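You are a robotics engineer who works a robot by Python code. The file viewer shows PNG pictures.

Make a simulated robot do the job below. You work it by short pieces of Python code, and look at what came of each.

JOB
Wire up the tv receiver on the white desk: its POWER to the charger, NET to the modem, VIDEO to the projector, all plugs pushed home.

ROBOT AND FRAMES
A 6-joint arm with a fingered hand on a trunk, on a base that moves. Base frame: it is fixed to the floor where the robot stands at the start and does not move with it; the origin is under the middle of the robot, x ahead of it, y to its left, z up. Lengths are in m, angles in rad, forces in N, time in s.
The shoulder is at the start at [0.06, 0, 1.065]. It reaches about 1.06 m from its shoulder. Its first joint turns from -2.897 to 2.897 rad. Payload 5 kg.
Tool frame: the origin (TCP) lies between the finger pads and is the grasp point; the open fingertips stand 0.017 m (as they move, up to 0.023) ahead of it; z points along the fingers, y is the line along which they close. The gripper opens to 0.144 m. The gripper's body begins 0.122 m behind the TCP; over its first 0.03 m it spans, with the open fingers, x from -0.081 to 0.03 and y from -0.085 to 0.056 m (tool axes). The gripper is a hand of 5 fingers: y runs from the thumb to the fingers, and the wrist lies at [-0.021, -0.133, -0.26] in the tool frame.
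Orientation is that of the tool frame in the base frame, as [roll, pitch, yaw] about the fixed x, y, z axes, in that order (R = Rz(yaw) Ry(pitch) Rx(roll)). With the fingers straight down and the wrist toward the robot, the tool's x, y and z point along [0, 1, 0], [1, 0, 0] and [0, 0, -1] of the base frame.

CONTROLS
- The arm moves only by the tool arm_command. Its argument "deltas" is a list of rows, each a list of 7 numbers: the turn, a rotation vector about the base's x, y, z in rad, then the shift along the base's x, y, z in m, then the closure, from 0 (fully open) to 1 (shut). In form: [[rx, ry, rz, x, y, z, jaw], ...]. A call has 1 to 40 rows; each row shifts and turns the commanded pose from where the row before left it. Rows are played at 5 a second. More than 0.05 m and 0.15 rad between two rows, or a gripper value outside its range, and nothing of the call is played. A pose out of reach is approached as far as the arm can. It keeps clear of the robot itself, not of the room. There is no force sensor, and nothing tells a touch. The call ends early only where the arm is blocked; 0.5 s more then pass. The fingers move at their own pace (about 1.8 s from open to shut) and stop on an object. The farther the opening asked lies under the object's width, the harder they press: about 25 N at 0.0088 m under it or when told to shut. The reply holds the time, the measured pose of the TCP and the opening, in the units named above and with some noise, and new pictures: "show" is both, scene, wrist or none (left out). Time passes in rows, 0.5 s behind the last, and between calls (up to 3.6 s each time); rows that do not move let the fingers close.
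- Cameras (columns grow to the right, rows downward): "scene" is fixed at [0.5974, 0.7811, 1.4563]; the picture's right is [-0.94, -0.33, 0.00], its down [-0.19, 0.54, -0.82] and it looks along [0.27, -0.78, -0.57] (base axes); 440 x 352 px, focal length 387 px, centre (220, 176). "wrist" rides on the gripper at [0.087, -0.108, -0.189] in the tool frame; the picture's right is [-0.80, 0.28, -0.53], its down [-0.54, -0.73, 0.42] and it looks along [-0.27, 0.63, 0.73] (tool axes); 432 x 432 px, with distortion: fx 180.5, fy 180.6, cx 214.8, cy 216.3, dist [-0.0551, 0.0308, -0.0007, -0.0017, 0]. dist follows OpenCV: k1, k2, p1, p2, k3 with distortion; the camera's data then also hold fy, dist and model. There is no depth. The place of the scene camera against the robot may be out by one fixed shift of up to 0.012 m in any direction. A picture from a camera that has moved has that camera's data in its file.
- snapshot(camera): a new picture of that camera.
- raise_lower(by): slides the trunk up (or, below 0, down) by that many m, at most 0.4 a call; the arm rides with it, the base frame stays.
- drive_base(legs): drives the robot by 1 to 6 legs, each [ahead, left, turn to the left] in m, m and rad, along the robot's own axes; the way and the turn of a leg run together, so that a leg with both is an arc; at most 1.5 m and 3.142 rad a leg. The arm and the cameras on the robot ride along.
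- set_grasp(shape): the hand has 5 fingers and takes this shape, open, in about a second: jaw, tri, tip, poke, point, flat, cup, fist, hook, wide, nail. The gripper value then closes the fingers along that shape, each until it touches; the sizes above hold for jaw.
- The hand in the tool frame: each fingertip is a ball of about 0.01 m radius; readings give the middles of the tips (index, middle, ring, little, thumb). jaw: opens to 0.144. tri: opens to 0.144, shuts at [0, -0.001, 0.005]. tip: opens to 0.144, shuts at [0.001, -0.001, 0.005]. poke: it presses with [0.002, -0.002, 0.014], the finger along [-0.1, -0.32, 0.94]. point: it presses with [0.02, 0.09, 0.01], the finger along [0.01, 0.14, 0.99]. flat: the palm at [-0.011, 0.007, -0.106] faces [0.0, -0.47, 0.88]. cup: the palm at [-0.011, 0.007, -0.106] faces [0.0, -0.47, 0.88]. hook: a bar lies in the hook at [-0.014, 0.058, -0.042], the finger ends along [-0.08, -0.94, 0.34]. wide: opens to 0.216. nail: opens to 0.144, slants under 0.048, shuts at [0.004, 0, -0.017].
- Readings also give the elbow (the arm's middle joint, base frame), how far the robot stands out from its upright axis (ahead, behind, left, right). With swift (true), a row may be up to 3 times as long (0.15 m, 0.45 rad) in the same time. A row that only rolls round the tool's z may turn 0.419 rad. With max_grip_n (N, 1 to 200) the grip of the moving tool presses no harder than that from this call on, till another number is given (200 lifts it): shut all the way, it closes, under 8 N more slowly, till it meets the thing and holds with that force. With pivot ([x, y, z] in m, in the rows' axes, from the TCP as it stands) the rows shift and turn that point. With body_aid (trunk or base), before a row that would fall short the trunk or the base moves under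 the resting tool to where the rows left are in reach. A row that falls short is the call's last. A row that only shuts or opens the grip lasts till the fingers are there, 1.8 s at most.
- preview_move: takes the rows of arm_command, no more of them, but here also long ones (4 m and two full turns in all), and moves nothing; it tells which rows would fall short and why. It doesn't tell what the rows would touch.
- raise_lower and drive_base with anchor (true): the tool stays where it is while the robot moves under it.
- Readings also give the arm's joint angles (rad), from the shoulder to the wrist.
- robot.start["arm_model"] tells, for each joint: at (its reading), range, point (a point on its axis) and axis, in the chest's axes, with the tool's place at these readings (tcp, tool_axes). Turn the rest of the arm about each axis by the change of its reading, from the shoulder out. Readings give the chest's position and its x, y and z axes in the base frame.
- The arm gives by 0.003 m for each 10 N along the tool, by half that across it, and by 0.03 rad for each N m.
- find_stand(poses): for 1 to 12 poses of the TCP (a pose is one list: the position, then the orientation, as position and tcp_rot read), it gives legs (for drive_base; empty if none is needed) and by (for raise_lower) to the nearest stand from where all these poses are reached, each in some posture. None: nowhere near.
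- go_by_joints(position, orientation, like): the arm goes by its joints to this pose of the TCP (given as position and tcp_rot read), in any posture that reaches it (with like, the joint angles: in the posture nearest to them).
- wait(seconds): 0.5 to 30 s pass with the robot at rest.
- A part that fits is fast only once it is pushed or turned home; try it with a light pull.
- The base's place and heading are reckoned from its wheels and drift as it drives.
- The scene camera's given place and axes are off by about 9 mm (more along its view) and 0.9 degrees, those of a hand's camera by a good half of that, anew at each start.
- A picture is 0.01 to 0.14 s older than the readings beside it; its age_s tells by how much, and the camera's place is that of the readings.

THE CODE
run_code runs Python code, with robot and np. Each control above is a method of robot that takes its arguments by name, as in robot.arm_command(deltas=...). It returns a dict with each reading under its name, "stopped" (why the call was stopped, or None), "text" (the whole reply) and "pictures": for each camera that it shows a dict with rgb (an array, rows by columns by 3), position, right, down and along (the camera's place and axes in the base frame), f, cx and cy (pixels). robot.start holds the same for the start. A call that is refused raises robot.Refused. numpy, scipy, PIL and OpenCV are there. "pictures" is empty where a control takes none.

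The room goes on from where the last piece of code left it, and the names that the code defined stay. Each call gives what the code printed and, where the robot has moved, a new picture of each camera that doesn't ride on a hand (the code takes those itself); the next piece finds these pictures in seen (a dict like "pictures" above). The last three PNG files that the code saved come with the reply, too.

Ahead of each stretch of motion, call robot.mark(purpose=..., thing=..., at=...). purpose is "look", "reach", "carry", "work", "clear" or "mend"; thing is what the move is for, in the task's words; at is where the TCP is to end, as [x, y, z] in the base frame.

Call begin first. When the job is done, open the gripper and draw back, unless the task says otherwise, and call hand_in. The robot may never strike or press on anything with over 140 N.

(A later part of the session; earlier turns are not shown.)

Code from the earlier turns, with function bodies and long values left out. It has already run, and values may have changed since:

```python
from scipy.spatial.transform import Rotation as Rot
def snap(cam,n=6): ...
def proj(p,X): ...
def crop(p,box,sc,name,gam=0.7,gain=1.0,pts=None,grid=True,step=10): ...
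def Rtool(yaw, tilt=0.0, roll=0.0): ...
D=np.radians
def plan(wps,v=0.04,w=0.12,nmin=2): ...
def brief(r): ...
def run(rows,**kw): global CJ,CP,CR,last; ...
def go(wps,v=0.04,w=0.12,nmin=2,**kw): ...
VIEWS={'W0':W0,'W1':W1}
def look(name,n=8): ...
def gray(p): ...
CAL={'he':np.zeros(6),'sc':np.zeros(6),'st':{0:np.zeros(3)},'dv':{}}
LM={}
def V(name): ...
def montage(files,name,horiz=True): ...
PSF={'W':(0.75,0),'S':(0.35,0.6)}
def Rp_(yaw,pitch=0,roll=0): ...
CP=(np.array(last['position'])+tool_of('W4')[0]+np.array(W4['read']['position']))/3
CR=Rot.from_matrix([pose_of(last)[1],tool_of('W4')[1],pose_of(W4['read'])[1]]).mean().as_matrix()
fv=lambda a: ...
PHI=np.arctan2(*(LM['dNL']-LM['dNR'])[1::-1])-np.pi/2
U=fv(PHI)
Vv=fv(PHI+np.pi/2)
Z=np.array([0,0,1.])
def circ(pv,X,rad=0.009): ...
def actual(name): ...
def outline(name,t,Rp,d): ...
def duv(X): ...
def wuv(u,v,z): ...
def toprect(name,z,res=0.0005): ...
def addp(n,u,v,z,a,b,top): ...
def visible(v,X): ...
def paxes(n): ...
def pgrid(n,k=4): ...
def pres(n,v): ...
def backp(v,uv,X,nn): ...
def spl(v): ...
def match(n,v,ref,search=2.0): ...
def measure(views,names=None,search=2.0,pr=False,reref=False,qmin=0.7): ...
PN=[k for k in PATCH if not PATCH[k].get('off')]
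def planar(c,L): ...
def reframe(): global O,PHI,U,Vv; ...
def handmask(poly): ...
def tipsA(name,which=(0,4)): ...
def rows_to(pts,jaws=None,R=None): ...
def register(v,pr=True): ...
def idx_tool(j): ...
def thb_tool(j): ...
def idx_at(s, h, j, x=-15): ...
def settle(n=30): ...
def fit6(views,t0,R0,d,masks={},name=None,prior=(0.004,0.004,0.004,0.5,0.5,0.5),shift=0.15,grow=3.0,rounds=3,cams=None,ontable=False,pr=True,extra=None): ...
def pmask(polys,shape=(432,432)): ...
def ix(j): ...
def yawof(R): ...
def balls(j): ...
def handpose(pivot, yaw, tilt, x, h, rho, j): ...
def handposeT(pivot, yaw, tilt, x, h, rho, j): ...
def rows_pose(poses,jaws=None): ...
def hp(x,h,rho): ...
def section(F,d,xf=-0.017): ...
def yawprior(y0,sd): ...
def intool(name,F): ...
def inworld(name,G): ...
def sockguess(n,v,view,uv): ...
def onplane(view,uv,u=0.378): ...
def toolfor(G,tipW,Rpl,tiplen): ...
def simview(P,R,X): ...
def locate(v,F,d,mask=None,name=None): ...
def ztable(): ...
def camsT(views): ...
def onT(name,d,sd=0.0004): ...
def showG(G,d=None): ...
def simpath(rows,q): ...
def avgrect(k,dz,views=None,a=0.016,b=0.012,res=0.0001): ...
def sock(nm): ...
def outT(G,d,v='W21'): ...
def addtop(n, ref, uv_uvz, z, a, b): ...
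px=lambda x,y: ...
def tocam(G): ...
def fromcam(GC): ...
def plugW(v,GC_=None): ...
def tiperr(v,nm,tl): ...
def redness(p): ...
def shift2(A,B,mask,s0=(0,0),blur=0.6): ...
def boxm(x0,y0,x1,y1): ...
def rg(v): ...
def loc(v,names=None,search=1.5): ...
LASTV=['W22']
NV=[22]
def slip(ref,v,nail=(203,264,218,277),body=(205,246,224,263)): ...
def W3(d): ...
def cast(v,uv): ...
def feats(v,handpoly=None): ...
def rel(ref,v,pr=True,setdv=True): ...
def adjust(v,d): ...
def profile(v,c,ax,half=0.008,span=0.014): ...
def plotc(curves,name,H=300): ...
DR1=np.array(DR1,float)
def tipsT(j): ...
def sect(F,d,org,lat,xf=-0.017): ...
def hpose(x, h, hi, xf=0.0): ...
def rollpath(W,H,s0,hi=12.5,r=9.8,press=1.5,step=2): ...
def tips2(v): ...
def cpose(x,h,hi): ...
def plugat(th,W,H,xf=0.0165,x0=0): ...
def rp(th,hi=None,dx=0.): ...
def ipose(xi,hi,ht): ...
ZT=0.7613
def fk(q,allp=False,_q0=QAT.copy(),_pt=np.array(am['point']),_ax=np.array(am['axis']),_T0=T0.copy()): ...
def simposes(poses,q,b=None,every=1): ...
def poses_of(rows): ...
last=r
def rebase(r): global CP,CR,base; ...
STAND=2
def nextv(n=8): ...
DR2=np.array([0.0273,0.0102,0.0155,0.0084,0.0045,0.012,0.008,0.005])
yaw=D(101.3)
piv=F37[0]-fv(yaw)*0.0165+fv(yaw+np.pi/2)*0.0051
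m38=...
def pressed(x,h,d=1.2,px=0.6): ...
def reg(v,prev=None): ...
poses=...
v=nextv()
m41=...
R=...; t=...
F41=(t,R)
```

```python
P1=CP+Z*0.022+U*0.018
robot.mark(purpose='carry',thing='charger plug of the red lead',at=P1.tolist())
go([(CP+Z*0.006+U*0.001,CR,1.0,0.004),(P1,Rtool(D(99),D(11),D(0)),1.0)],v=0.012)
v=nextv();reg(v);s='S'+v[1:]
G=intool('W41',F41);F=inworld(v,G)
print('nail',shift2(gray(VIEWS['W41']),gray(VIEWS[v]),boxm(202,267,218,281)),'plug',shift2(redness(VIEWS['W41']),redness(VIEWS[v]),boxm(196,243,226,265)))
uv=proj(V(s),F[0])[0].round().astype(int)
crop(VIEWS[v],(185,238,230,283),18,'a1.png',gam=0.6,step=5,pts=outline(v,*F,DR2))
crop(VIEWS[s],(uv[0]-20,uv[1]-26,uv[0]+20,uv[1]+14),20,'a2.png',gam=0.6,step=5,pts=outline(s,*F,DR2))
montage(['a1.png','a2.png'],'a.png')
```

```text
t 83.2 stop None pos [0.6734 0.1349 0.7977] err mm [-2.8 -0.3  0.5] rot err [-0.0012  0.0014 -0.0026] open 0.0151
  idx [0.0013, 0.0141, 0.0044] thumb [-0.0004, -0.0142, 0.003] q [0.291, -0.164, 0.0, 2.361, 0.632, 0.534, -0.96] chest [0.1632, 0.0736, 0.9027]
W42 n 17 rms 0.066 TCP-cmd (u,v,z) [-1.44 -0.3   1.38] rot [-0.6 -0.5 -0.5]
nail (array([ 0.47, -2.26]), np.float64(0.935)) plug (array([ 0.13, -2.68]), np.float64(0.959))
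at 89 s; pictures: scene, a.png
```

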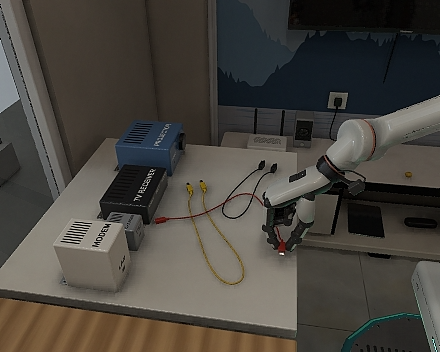

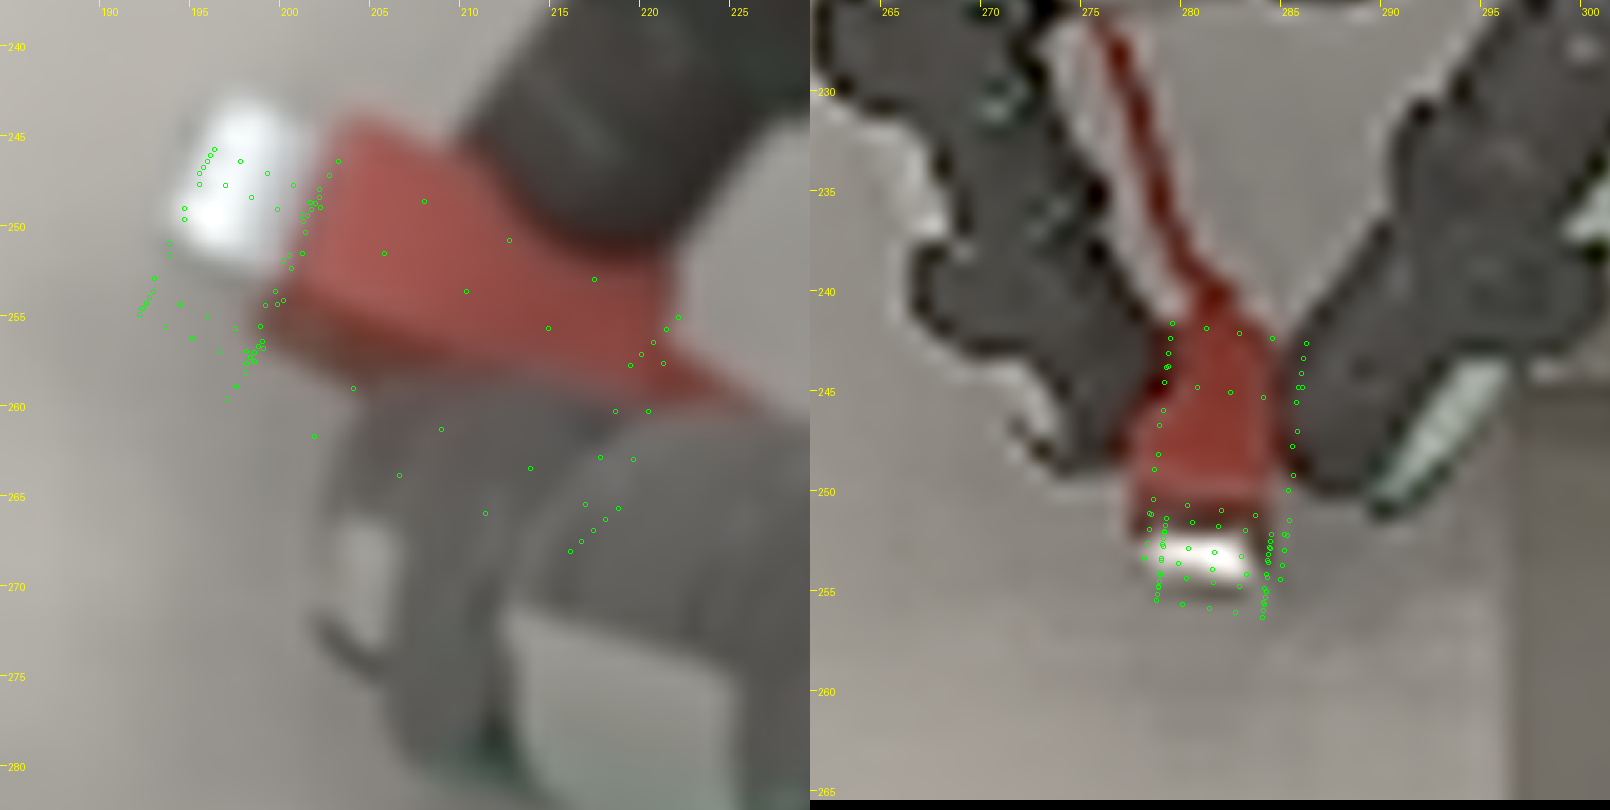

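```python
r=robot.snapshot(camera='wrist');print(r['text'][:600])
look('Wx',8);print('nail',shift2(gray(VIEWS['W42']),gray(VIEWS['Wx']),boxm(202,265,218,279)),'plug',shift2(redness(VIEWS['W42']),redness(VIEWS['Wx']),boxm(196,241,226,262)))
m42=pmask([[(199,290),(200.5,268),(203,260),(207,257.5),(213,257.5),(218,260),(240,260),(240,300)],[(208,235),(240,235),(240,250),(222,252.5),(217,253.5),(212,250.5),(209,245)]])
mS42=pmask([[(284,230),(300,230),(300,254),(287,252),(284.5,248)],[(265,230),(280,230),(280,245),(277.5,247),(276.5,251),(265,251)],[(265,230),(300,230),(300,243),(265,243)]],(352,440))
G0=(G[0]+np.array([0.0005,0.003,0]),G[1])
for vs in (['W42'],['W42','S42']):
    t,R,c=fit6(vs,*G0,DR2,masks={k:{'W42':m42,'S42':mS42}[k] for k in vs},cams=camsT(vs),shift=0.03,prior=(0.003,0.003,0.003,0.2,0.1,0.1),name='f.png' if len(vs)==2 else None);showG((t,R))
    print('  section (y,z)',((np.array([[-0.0165,y,z] for y,z in ((-.0051,-.00775),(.0051,-.00775),(.0051,.00775),(-.0051,.00775))])@R.T+t)[:,1:]*1000).round(1).tolist())
```

```text
taken
nail (array([0.52, 0.15]), np.float64(0.992)) plug (array([ 0.49, -0.57]), np.float64(0.934))
front [0.0156 0.0062 0.0166] roll 88.0 pitch-up 23.0 yaw 5.2 shifts [[0.01, 0.0]] cost 581.1 sd mm [0.1  0.89 0.43] deg [1.  0.4 0.8]
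G front mm [15.62  6.25 16.64] axis [0.916 0.084 0.392] wide [ 0.077 -0.996  0.032]
  section (y,z) [[12.6, 5.2], [12.6, 14.6], [-2.9, 15.1], [-2.9, 5.7]]
front [0.0182 0.003  0.0116] roll 95.2 pitch-up 13.2 yaw 0.4 shifts [[0.04, -0.04], [0.08, 0.09]] cost 736.8 sd mm [0.07 0.21 0.12] deg [0.7 0.3 0.5]
G front mm [18.22  2.98 11.6 ] axis [0.973 0.006 0.229] wide [ 0.027 -0.996 -0.088]
  section (y,z) [[11.1, 3.6], [10.1, 13.5], [-5.3, 12.1], [-4.4, 2.2]]
at 94 s; pictures: f.png
```

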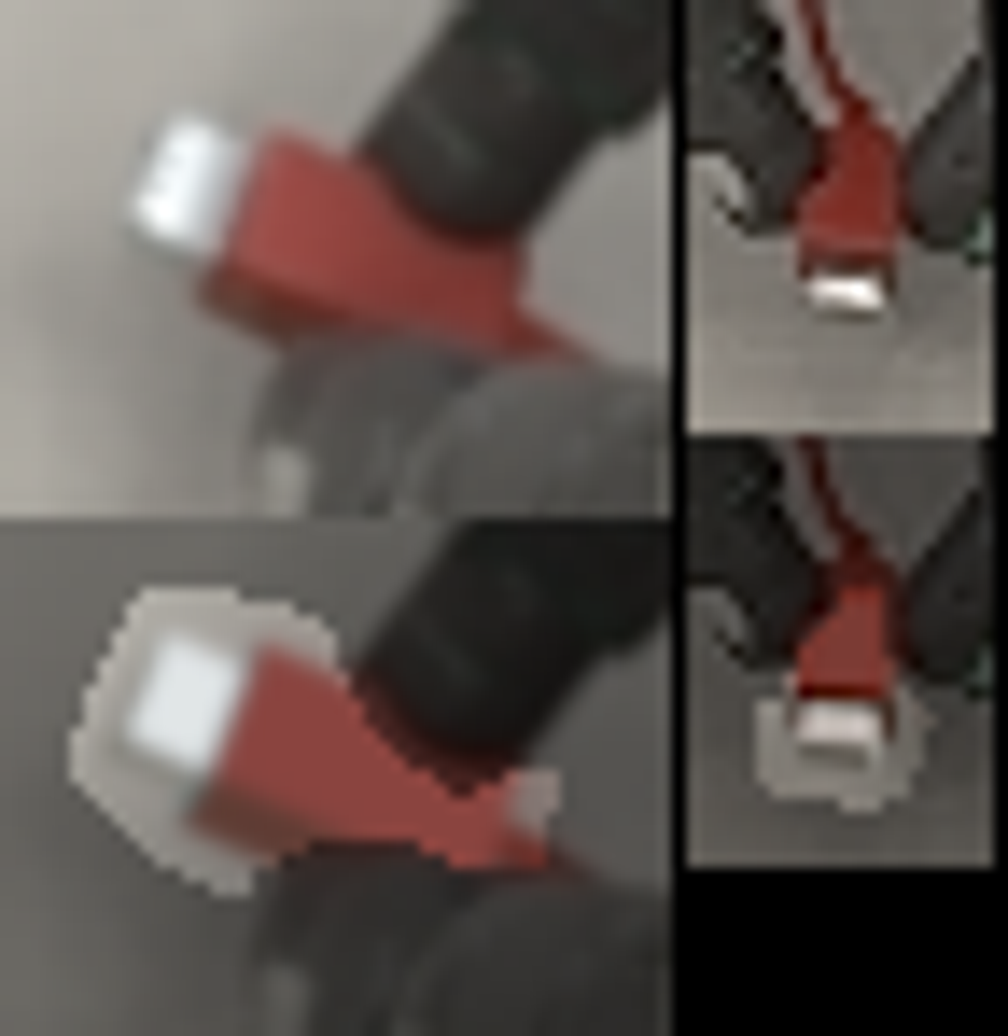

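```python
look('Wy',3);sy=snap('scene',3)
print('nail',shift2(gray(VIEWS['Wx']),gray(VIEWS['Wy']),boxm(202,265,218,279)),'plug',shift2(redness(VIEWS['Wx']),redness(VIEWS['Wy']),boxm(196,241,226,262)))
fs=[]
for k in ['W42','Wx','Wy']: crop(VIEWS[k],(188,235,230,280),11,k+'.png',gam=0.6,step=5);fs.append(k+'.png')
crop(sy,(266,230,296,262),15,'Sy.png',gam=0.6,step=5);montage(fs+['Sy.png'],'z.png')
r=robot.arm_command(deltas=[[0,0,0,0,0,0,1.0]],max_grip_n=8);brief(r);last=r
```

```text
nail (array([-0.55, -0.24]), np.float64(0.991)) plug (array([-0.24, -0.57]), np.float64(0.982))
t 101.1 stop None pos [0.6731 0.1352 0.7977] err mm [-3.1 -0.   0.5] rot err [ 0.0001 -0.0006 -0.002 ] open 0.0134
  idx [0.0008, 0.0146, 0.0042] thumb [-0.0008, -0.0146, 0.0031] q [0.29, -0.166, 0.0, 2.365, 0.639, 0.531, -0.965] chest [0.163, 0.0736, 0.9027]
at 101 s; pictures: scene, z.png
```

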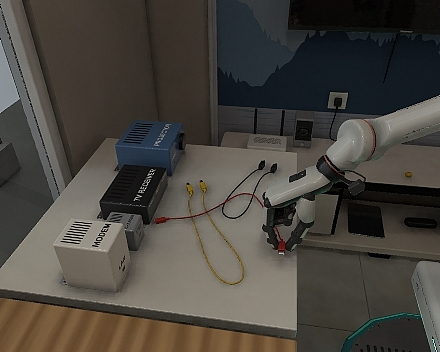

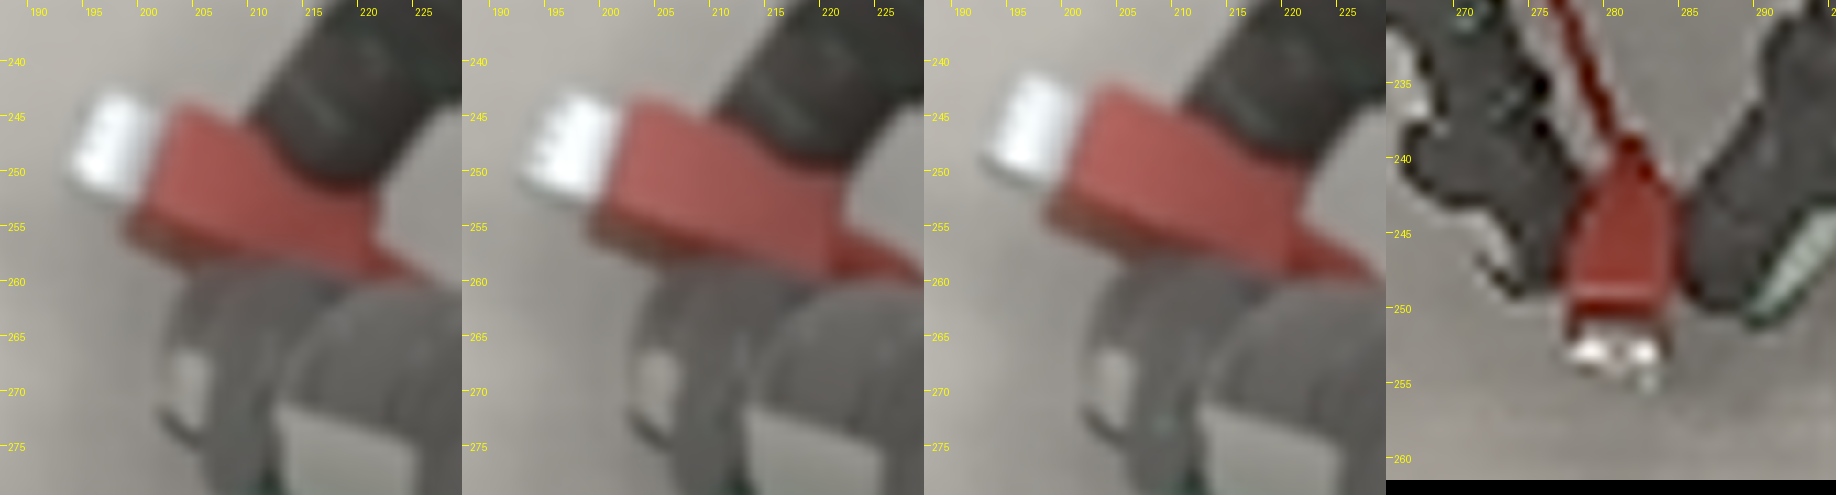

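```python
look('Wx',3);sy=snap('scene',3);look('Wz',3)
print('nail',shift2(gray(VIEWS['Wx']),gray(VIEWS['Wz']),boxm(202,265,218,279)),'plug',shift2(redness(VIEWS['Wx']),redness(VIEWS['Wz']),boxm(196,239,226,262)))
fs=[]
for k in ['Wy','Wx','Wz']: crop(VIEWS[k],(188,235,230,280),11,k+'.png',gam=0.6,step=5);fs.append(k+'.png')
crop(sy,(266,230,296,262),15,'Sy.png',gam=0.6,step=5);montage(fs+['Sy.png'],'z.png')
```

```text
nail (array([0.01, 0.01]), np.float64(1.0)) plug (array([-0.05, -0.02]), np.float64(0.999))
at 107 s; pictures: z.png
```

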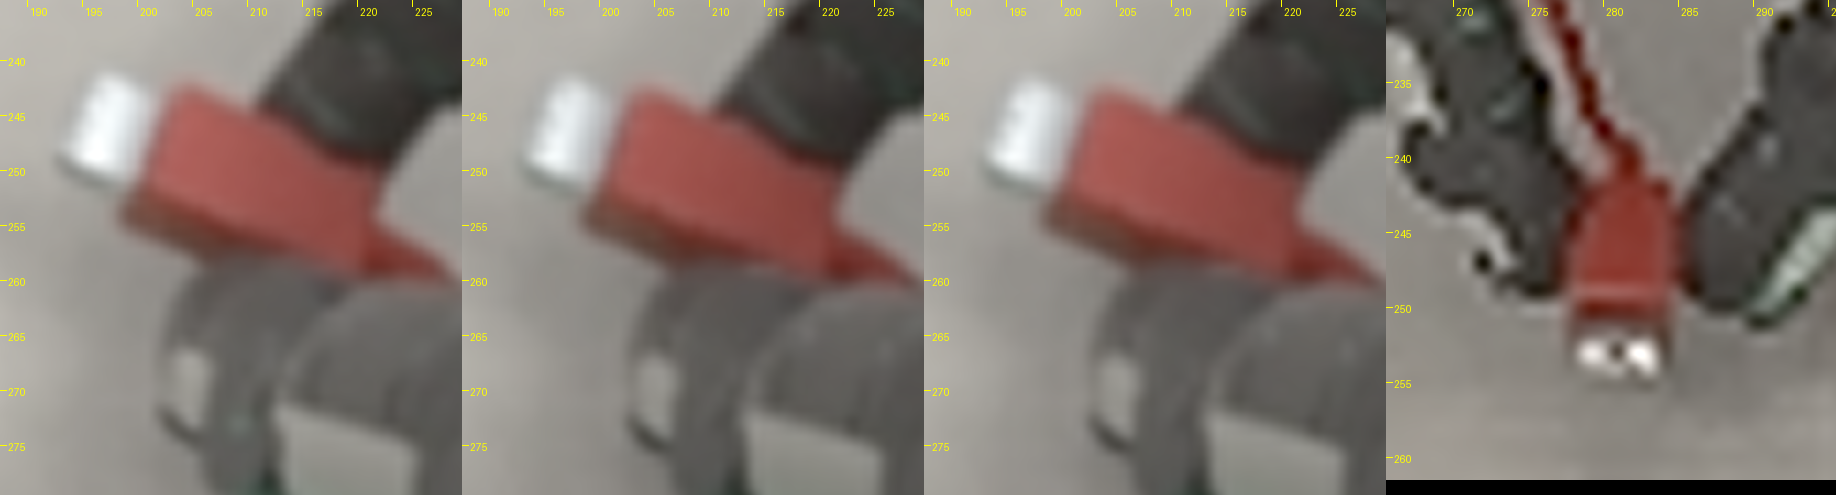

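```python
def nextv(n=6,ns=4,st=True):
    NV[0]+=1;v='W%d'%NV[0]
    if st: settle(3)
    look(v,n);VIEWS[v]['stand']=STAND
    if ns: VIEWS['S'+v[1:]]=snap('scene',ns)
    return v
v=nextv(st=False);reg(v);s='S'+v[1:]
m43=pmask([[(199,290),(200.5,268),(203,260),(207,257.5),(213,257.5),(218,259.5),(240,259.5),(240,300)],[(209,235),(240,235),(240,248),(223,250.5),(218,251),(213,247.5),(209.5,245)]])
mS43=pmask([[(285,230),(300,230),(300,254),(287,252),(285,248)],[(265,230),(279.5,230),(279,243),(277,247),(276.5,251),(265,251)],[(265,230),(300,230),(300,242),(265,242)]],(352,440))
G0=(np.array([0.018,0.0035,0.0105]),Rp_(0,D(14),D(92)))
for vs in ([v],[s],[v,s]):
    t,R,c=fit6(vs,*G0,DR2,masks={k:{v:m43,s:mS43}[k] for k in vs},cams=camsT(vs),shift=0.02,prior=(0.002,0.002,0.002,0.2,0.1,0.1),name='f.png' if len(vs)==2 else None);showG((t,R))
    print('  section (y,z)',((np.array([[-0.0165,y,z] for y,z in ((-.0051,-.00775),(.0051,-.00775),(.0051,.00775),(-.0051,.00775))])@R.T+t)[:,1:]*1000).round(1).tolist(),'tip',((t+R[:,0]*0.0084)*1000).round(2))
print(PSF)
```

```text
W43 n 17 rms 0.066 TCP-cmd (u,v,z) [-1.41 -0.25  1.36] rot [-0.8 -0.6 -0.6]
front [0.0194 0.0043 0.0111] roll 93.6 pitch-up 23.0 yaw 3.7 shifts [[0.0, 0.0]] cost 581.9 sd mm [0.08 0.75 0.43] deg [0.7 0.4 0.7]
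G front mm [19.41  4.28 11.05] axis [0.918 0.06  0.391] wide [ 0.089 -0.994 -0.058]
  section (y,z) [[11.4, 0.4], [10.5, 9.7], [-4.9, 8.8], [-4.0, -0.5]] tip [27.13  4.78 14.34]
front [0.0202 0.0016 0.0112] roll 99.2 pitch-up 4.1 yaw 0.1 shifts [[0.0, -0.0]] cost 44.1 sd mm [1.36 1.48 0.27] deg [1.5 0.7 1.8]
G front mm [20.24  1.58 11.22] axis [0.997 0.001 0.071] wide [ 0.012 -0.987 -0.159]
  section (y,z) [[10.0, 6.3], [8.4, 16.3], [-6.9, 13.8], [-5.3, 3.8]] tip [28.62  1.59 11.81]
front [0.0209 0.0031 0.0097] roll 98.4 pitch-up 13.1 yaw -2.1 shifts [[0.03, -0.03], [0.05, 0.06]] cost 675.3 sd mm [0.06 0.2  0.11] deg [0.5 0.3 0.5]
G front mm [20.86  3.08  9.72] axis [ 0.973 -0.036  0.227] wide [-0.003 -0.99  -0.142]
  section (y,z) [[12.1, 2.2], [10.6, 12.0], [-4.7, 9.8], [-3.3, -0.0]] tip [29.04  2.78 11.63]
{'W': (0.75, 0), 'S': (0.35, 0.6)}
at 113 s; pictures: f.png
```

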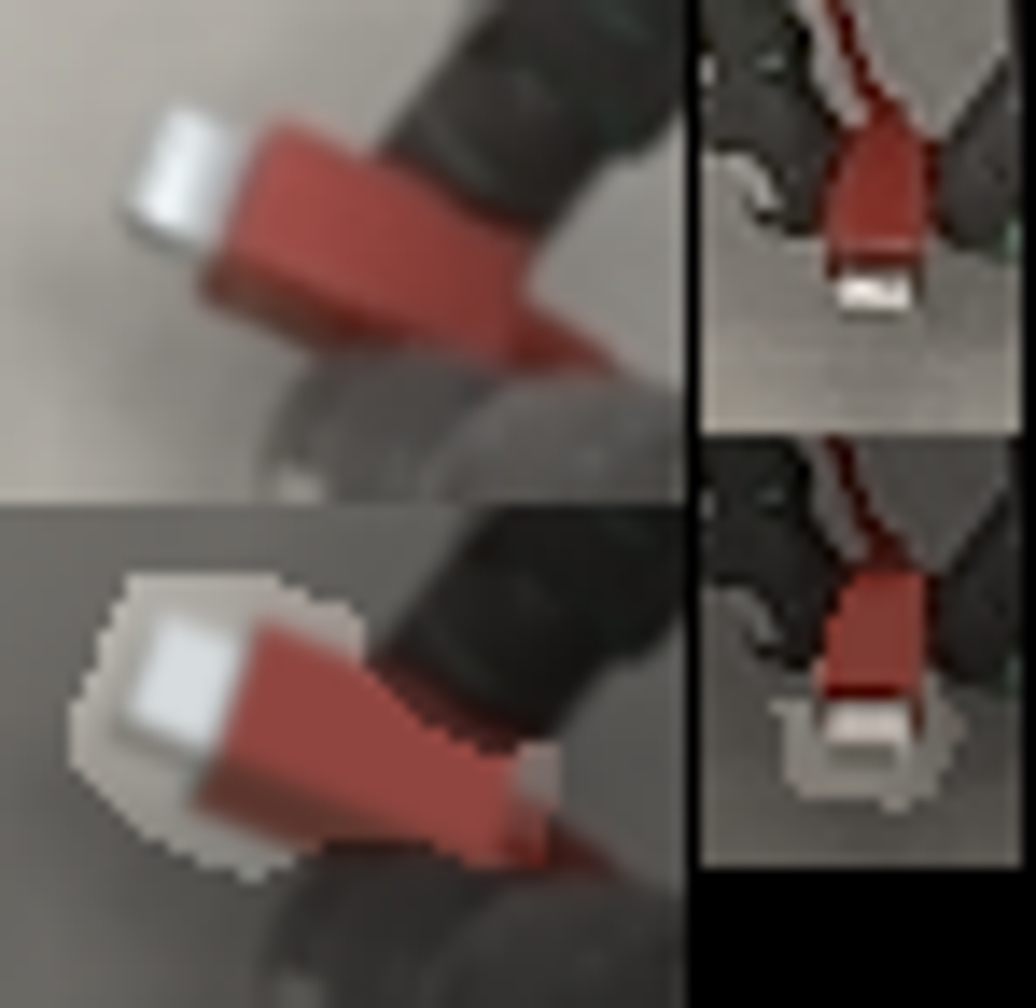

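```python
Rg=Rp_(D(-1.2),D(14.6),D(96));G=(np.array([0.0289,0.0029,0.0118])-Rg[:,0]*0.0084,Rg);GC=tocam(G);G43=G
Pa,Ra=actual('W43');OFF=Pa-CP;ROFF=Ra@CR.T
P1,R1=toolfor(G,sock('usb')-0.05*U+Z*0.008+Vv*0.002,Rp_(PHI+D(14),0,D(-90+22)),0.0084)
Pm=(CP+P1)/2+Z*0.025;Rm=(Rot.from_rotvec(Rot.from_matrix(R1@CR.T).as_rotvec()*0.5)*Rot.from_matrix(CR)).as_matrix()
rows=plan([(Pm,Rm,1.0),(P1-OFF,R1,1.0)],v=0.03,w=0.11);print(len(rows));qq=simposes(poses_of(rows),last['joint angles'],every=4)
for k in ['recA2','chgT','chgV','modT','modV','usbT','usbS']: print(k,simview(P1,R1,LM[k]))
robot.mark(purpose='carry',thing='charger plug of the red lead',at=P1.tolist())
run(rows)
v=nextv();s='S'+v[1:];CAL['dv'][v]=np.zeros(6);register(v)
print('nail',shift2(gray(VIEWS['W43']),gray(VIEWS[v]),boxm(202,265,218,279)),'plug',shift2(redness(VIEWS['W43']),redness(VIEWS[v]),boxm(196,239,226,262)))
F=inworld(v,G);uv=proj(V(s),F[0])[0].round().astype(int)
crop(VIEWS[v],(185,233,235,278),18,'a1.png',gam=0.6,step=5,pts=outline(v,*F,DR2))
crop(VIEWS[s],(uv[0]-10,uv[1]-15,uv[0]+25,uv[1]+12),30,'a2.png',gam=0.6,step=5,pts=outline(s,*F,DR2))
montage(['a1.png','a2.png'],'a.png');crop(VIEWS[v],(0,0,432,432),2.3,'b.png',gam=0.7,step=50)
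```

```text
14
   [0.048 0.474 0.801] [ 0.27 -0.14  0.    2.33  0.58  0.51 -0.84] 0.0
   [0.127 0.477 0.824] [ 0.12  0.01  0.    2.1  -0.1   0.5   0.3 ] 0.0
   [0.208 0.479 0.825] [ 0.03  0.23  0.    1.8  -0.53  0.75  0.99] 0.0
   [0.289 0.482 0.809] [-0.03  0.53  0.    1.4  -0.69  1.11  1.32] 0.0
   [0.299 0.483 0.806] [-0.03  0.57  0.    1.34 -0.7   1.16  1.34] 0.0
recA2 (array([189., 149.]), array([0.74, 0.24]), -68.0, array([0.327, 0.536, 1.032]))
chgT (array([148., 203.]), array([0.89, 0.3 ]), -71.0, array([0.327, 0.536, 1.032]))
chgV (array([129., 182.]), array([0.87, 0.43]), -98.0, array([0.327, 0.536, 1.032]))
modT (array([-10., 288.]), array([3.18, 0.85]), -204.0, array([0.327, 0.536, 1.032]))
modV (array([-114.,  233.]), array([5.45, 1.36]), -311.0, array([0.327, 0.536, 1.032]))
usbT (array([162., 218.]), array([0.83, 0.19]), -51.0, array([0.327, 0.536, 1.032]))
usbS (array([163., 223.]), array([0.77, 0.16]), -48.0, array([0.327, 0.536, 1.032]))
t 116.8 stop None pos [0.9299 0.1913 0.808 ] err mm [-1.4 -1.3  2.2] rot err [-0.0018 -0.002  -0.0007] open 0.0111
  idx [0.0015, 0.0138, 0.0052] thumb [0.0, -0.0151, 0.0037] q [-0.035, 0.553, 0.0, 1.36, -0.705, 1.148, 1.353] chest [0.1629, 0.0733, 0.9035]
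W44 n 15 rms 0.078 dv [ 1.4  0.6 -0.1  0.2 -0.5  0.2] TCP [0.9283 0.1906 0.8081] vs cmd [-3.  -2.   2.3] [-0.0026 -0.0022  0.    ]
nail (array([0.17, 0.31]), np.float64(0.907)) plug (array([-1.34,  0.22]), np.float64(0.96))
at 120 s; pictures: scene, a.png, b.png
```

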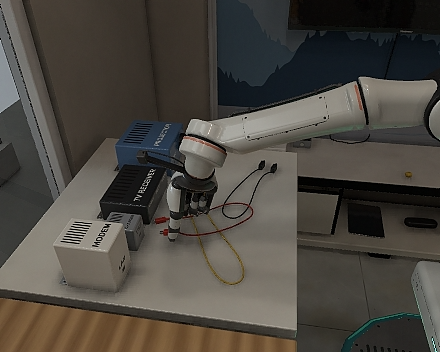

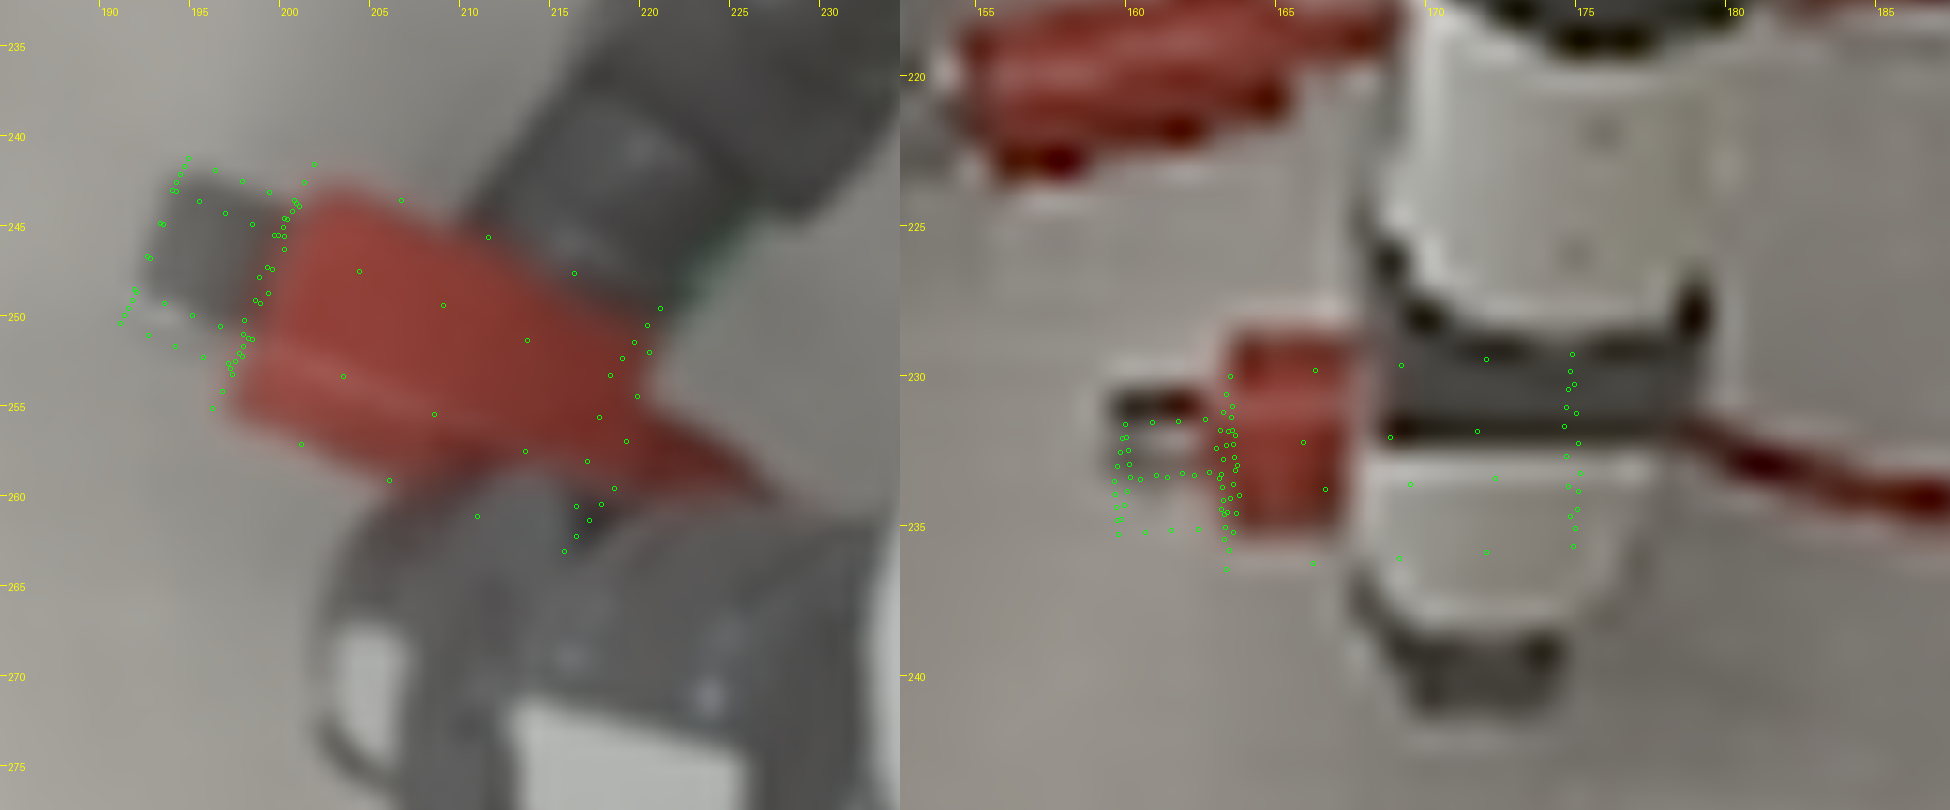

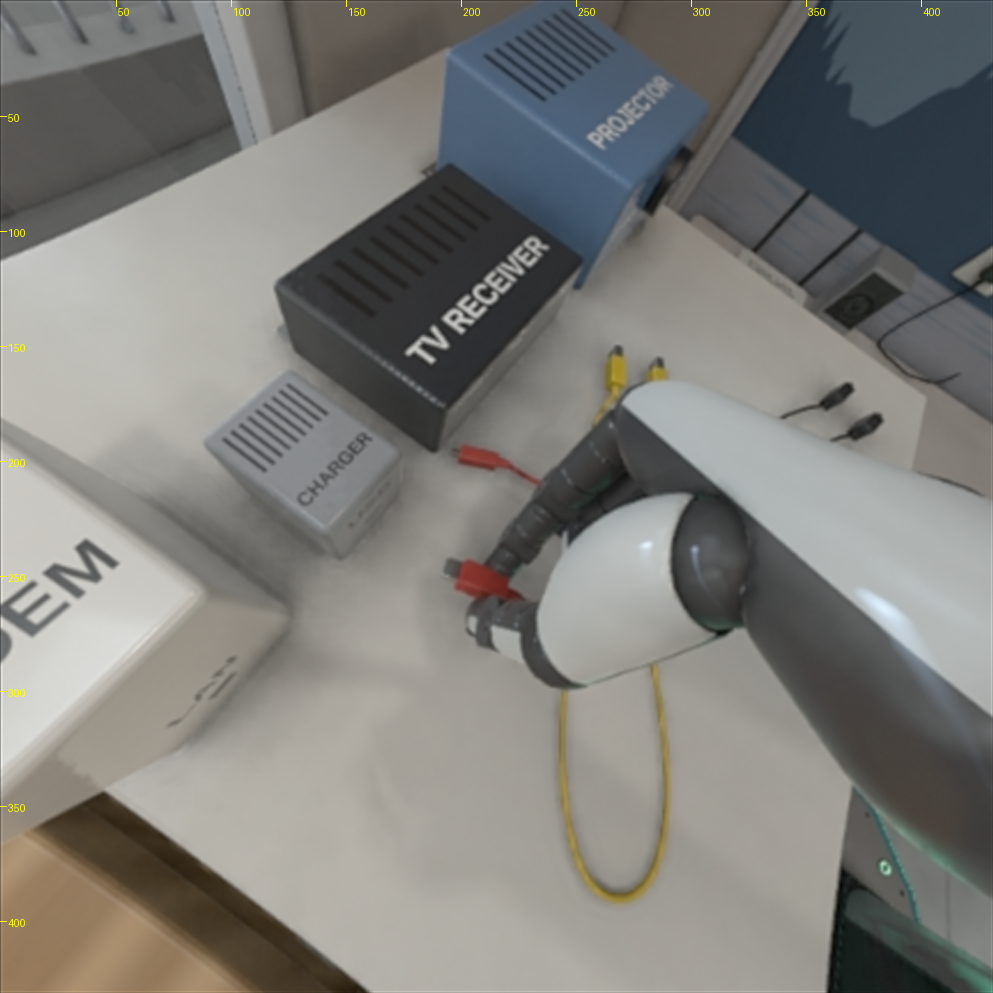

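```python
F0=(wuv(0.362,0.409,ZT+0.006),Rp_(D(32)))
X0=backp('W36',np.array([177.3,246]),np.array([0,0,ZT+0.006]),Z)[0];F0=(X0,Rp_(D(32)));print(duv(X0))
DR1[1]=0.0100
for vs in (['W36','W44'],['W36','W44','W37','W42'],):
    t,R,c=fit6(vs,*F0,DR1,shift=0.02,prior=(0.004,0.004,0.004,0.01,0.01,0.2),name='f.png' if len(vs)==4 else None);print('  ',duv(t).round(4));F1=(t,R)
for s_ in ('S37','S42'):
    t,R,c=fit6([s_],*F1,DR1,shift=1.0,prior=(0.00001,0.00001,0.00001,0.001,0.001,0.001))
m44=pmask([[(199,290),(200.5,268),(203,260.5),(207,258),(213,257),(218,260),(240,260),(240,300)],[(209,235),(240,235),(240,248),(223,251.5),(218,251),(213,248),(209.5,245.5)]])
mS44=pmask([[(167,215),(200,215),(200,250),(166,250),(167,236)],[(150,215),(170,215),(170,225),(150,225)]],(352,440))
G0=(G[0]+0.004*np.array([0.3,-0.45,-0.84]),G[1])
for vs in (['W44'],['W44','S44']):
    t,R,c=fit6(vs,*G0,DR2,masks={k:{'W44':m44,'S44':mS44}[k] for k in vs},cams=camsT(vs),shift=0.02,prior=(0.003,0.003,0.003,0.2,0.1,0.1),name='g.png' if len(vs)==2 else None);showG((t,R))
    print('  section (y,z)',((np.array([[-0.0205,y,z] for y,z in ((-.0051,-.00775),(.0051,-.00775),(.0051,.00775),(-.0051,.00775))])@R.T+t)[:,1:]*1000).round(1).tolist(),'tip',((t+R[:,0]*0.0084)*1000).round(2))
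F=inworld('W44',(t,R));crop(VIEWS['S44'],(150,212,195,247),30,'a.png',gam=0.6,step=5,pts=np.vstack([outline('S44',*F,DR2),outline('S44',*F1,DR1),circ(V('S44'),tipsA('W44'),0.0098)]))
```

```text
[0.36596066 0.40878035 0.7673    ]
front [1.0106 0.1327 0.7677] roll -1.4 pitch-up 0.4 yaw 39.0 shifts [[-0.0, 0.0], [0.0, -0.01]] cost 115.7 sd mm [0.2  0.42 0.92] deg [0.5 0.5 0.4]
   [0.3658 0.4094 0.7677]
front [1.0104 0.1331 0.769 ] roll -2.1 pitch-up -0.4 yaw 38.2 shifts [[-0.0, 0.0], [-0.0, 0.01], [0.0, -0.0], [0.02, 0.01]] cost 439.0 sd mm [0.13 0.11 0.17] deg [0.5 0.4 0.4]
   [0.3657 0.4097 0.769 ]
front [1.0104 0.1331 0.769 ] roll -2.1 pitch-up -0.4 yaw 38.3 shifts [[-0.2, 0.1]] cost 54.0 sd mm [0.01 0.01 0.01] deg [0.1 0.1 0.1]
front [1.0104 0.1331 0.769 ] roll -2.1 pitch-up -0.4 yaw 38.2 shifts [[-0.07, 0.12]] cost 44.0 sd mm [0.01 0.01 0.01] deg [0.1 0.1 0.1]
front [0.0202 0.0034 0.0107] roll 102.6 pitch-up 16.9 yaw 1.2 shifts [[-0.0, -0.0]] cost 213.4 sd mm [0.13 1.06 0.72] deg [1.5 0.6 0.8]
G front mm [20.16  3.4  10.74] axis [0.957 0.02  0.29 ] wide [ 0.084 -0.974 -0.209]
  section (y,z) [[11.7, 1.7], [9.4, 11.2], [-5.7, 7.9], [-3.4, -1.6]] tip [28.19  3.56 13.18]
front [0.0219 0.0003 0.0052] roll 102.0 pitch-up 10.8 yaw -2.0 shifts [[-0.0, 0.0], [-0.0, -0.0]] cost 256.1 sd mm [0.1  0.31 0.22] deg [1.1 0.7 1. ]
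G front mm [21.92  0.33  5.18] axis [ 0.982 -0.033  0.188] wide [ 0.006 -0.979 -0.204]
  section (y,z) [[9.6, -2.0], [7.6, 7.8], [-7.6, 4.6], [-5.5, -5.2]] tip [30.16  0.05  6.76]
at 120 s; pictures: f.png, g.png, a.png
```

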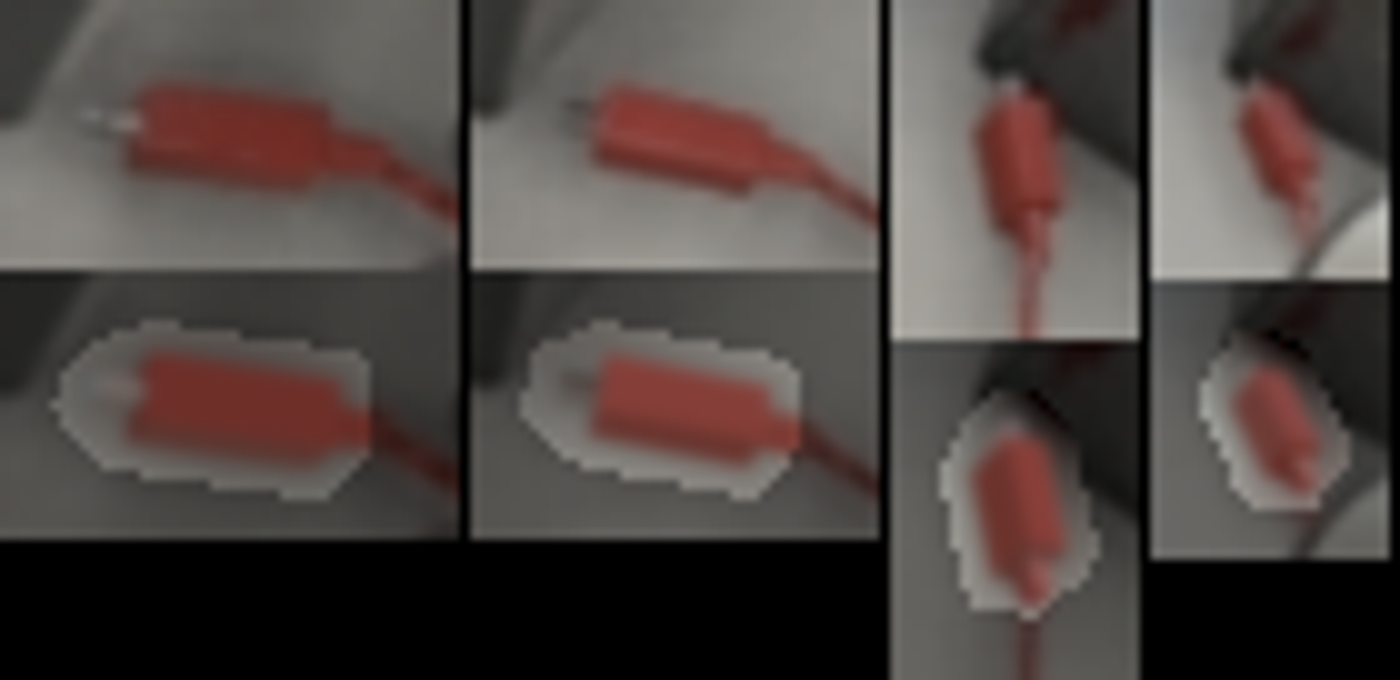

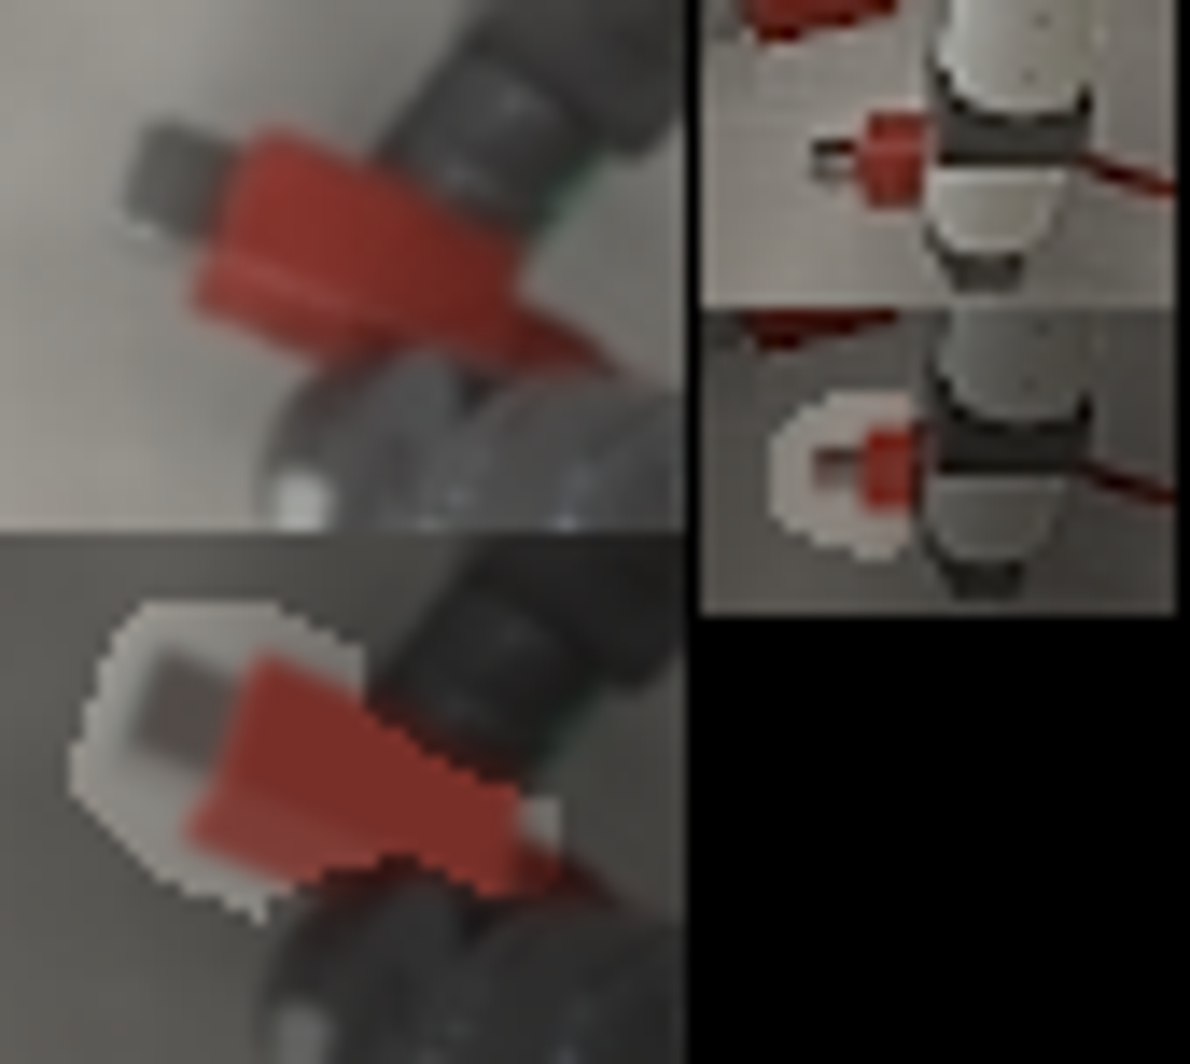

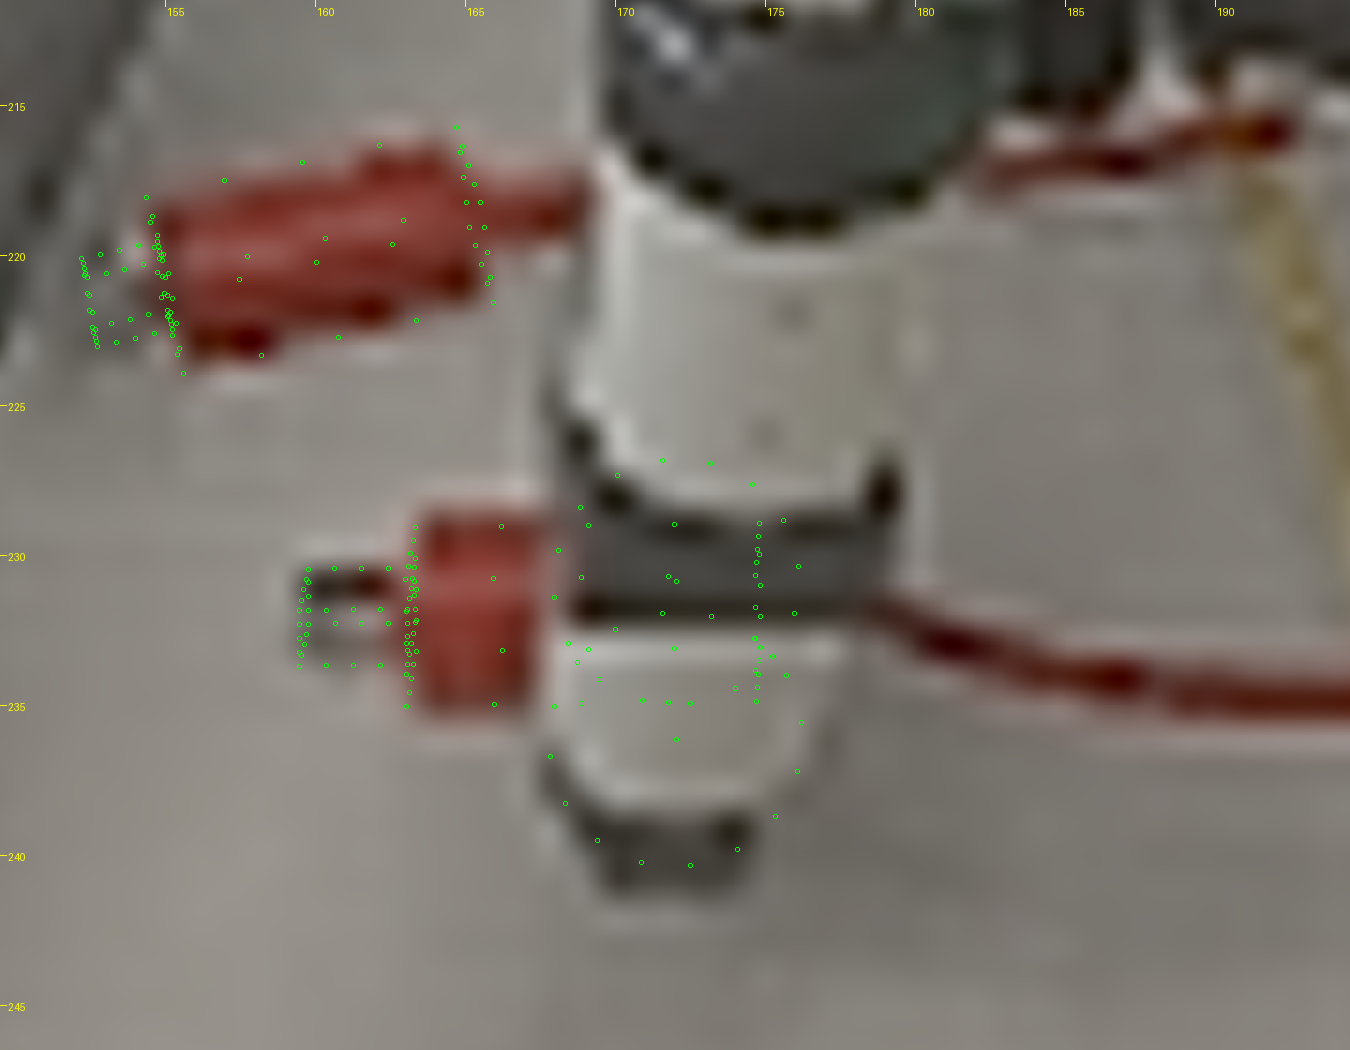

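```python
G0=(t,Rp_(D(-1.5),D(11),D(94)))
t,R,c=fit6(['W44','S44'],*G0,DR2,masks={'W44':m44,'S44':mS44},cams=camsT(['W44','S44']),shift=0.02,prior=(0.003,0.003,0.003,0.005,0.03,0.03));showG((t,R))
TL=0.0084;G=(t,R);GC=tocam(G);print('tip',((t+R[:,0]*TL)*1000).round(2))
RPL=Rp_(PHI,0,D(-90))
Pa,Ra=actual('W44');OFF=Pa-CP;ROFF=Ra@CR.T
P1,R1=toolfor(G,sock('usb')-0.004*U,RPL,TL)
rows=plan([(P1-OFF-0.012*U+Z*0.001,ROFF.T@R1,1.0),(P1-OFF,ROFF.T@R1,1.0,0.007)],v=0.018,w=0.11);print(len(rows));qq=simposes(poses_of(rows),last['joint angles'],every=4)
robot.mark(purpose='carry',thing='charger plug of the red lead',at=P1.tolist())
run(rows)
v=nextv(n=4,ns=1);CAL['dv'][v]=CAL['dv']['W44'].copy();LASTV[0]='W44';loc(v,PN,2.0)
print('nail',shift2(gray(VIEWS['W44']),gray(VIEWS[v]),boxm(202,265,218,279)),'plug',shift2(redness(VIEWS['W44']),redness(VIEWS[v]),boxm(196,239,226,262)))
e=tiperr(v,'usb',TL)
for k in ['W44',v]: crop(VIEWS[k],(182,233,232,278),18,k+'.png',gam=0.6,step=5,pts=outT(fromcam(GC),DR2))
montage(['W44.png',v+'.png'],'a.png');crop(VIEWS[v],(0,0,432,432),2.3,'b.png',gam=0.7,step=50)
```

```text
front [0.0218 0.0006 0.0055] roll 94.4 pitch-up 10.8 yaw -2.0 shifts [[0.0, 0.0], [-0.0, -0.01]] cost 271.0 sd mm [0.11 0.31 0.21] deg [0.3 0.6 0.9]
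G front mm [21.85  0.57  5.52] axis [ 0.982 -0.034  0.187] wide [-0.021 -0.997 -0.075]
tip [30.09  0.28  7.09]
8
   [0.303 0.484 0.804] [-0.07  0.6   0.    1.3  -0.8   1.22  1.42] 0.0
   [0.332 0.489 0.795] [-0.2   0.86  0.    0.96 -1.24  1.65  1.53] 0.0
   [0.346 0.489 0.793] [-0.2   0.93  0.    0.86 -1.26  1.69  1.48] 0.0
t 121.9 stop None pos [0.976  0.2057 0.7947] err mm [-1.  -1.5  1.5] rot err [-0.0029  0.0011 -0.0035] open 0.0115
  idx [0.0005, 0.0152, 0.005] thumb [-0.0001, -0.0132, 0.0043] q [-0.201, 0.906, 0.0, 0.887, -1.26, 1.686, 1.496] chest [0.1633, 0.0737, 0.9035]
W45 n 11 rms 0.083 TCP-cmd (u,v,z) [-2.81 -2.01  2.8 ] rot [-0.2 -2.2 -2.5]
nail (array([-0.31, -0.19]), np.float64(0.913)) plug (array([-0.34, -0.18]), np.float64(0.989))
W45 tip-socket (u,v,z) mm [-3.45 -0.66  0.54] rot about U,V,Z deg [ 0.2 -0.  -0.1]
at 124 s; pictures: scene, a.png, b.png
```

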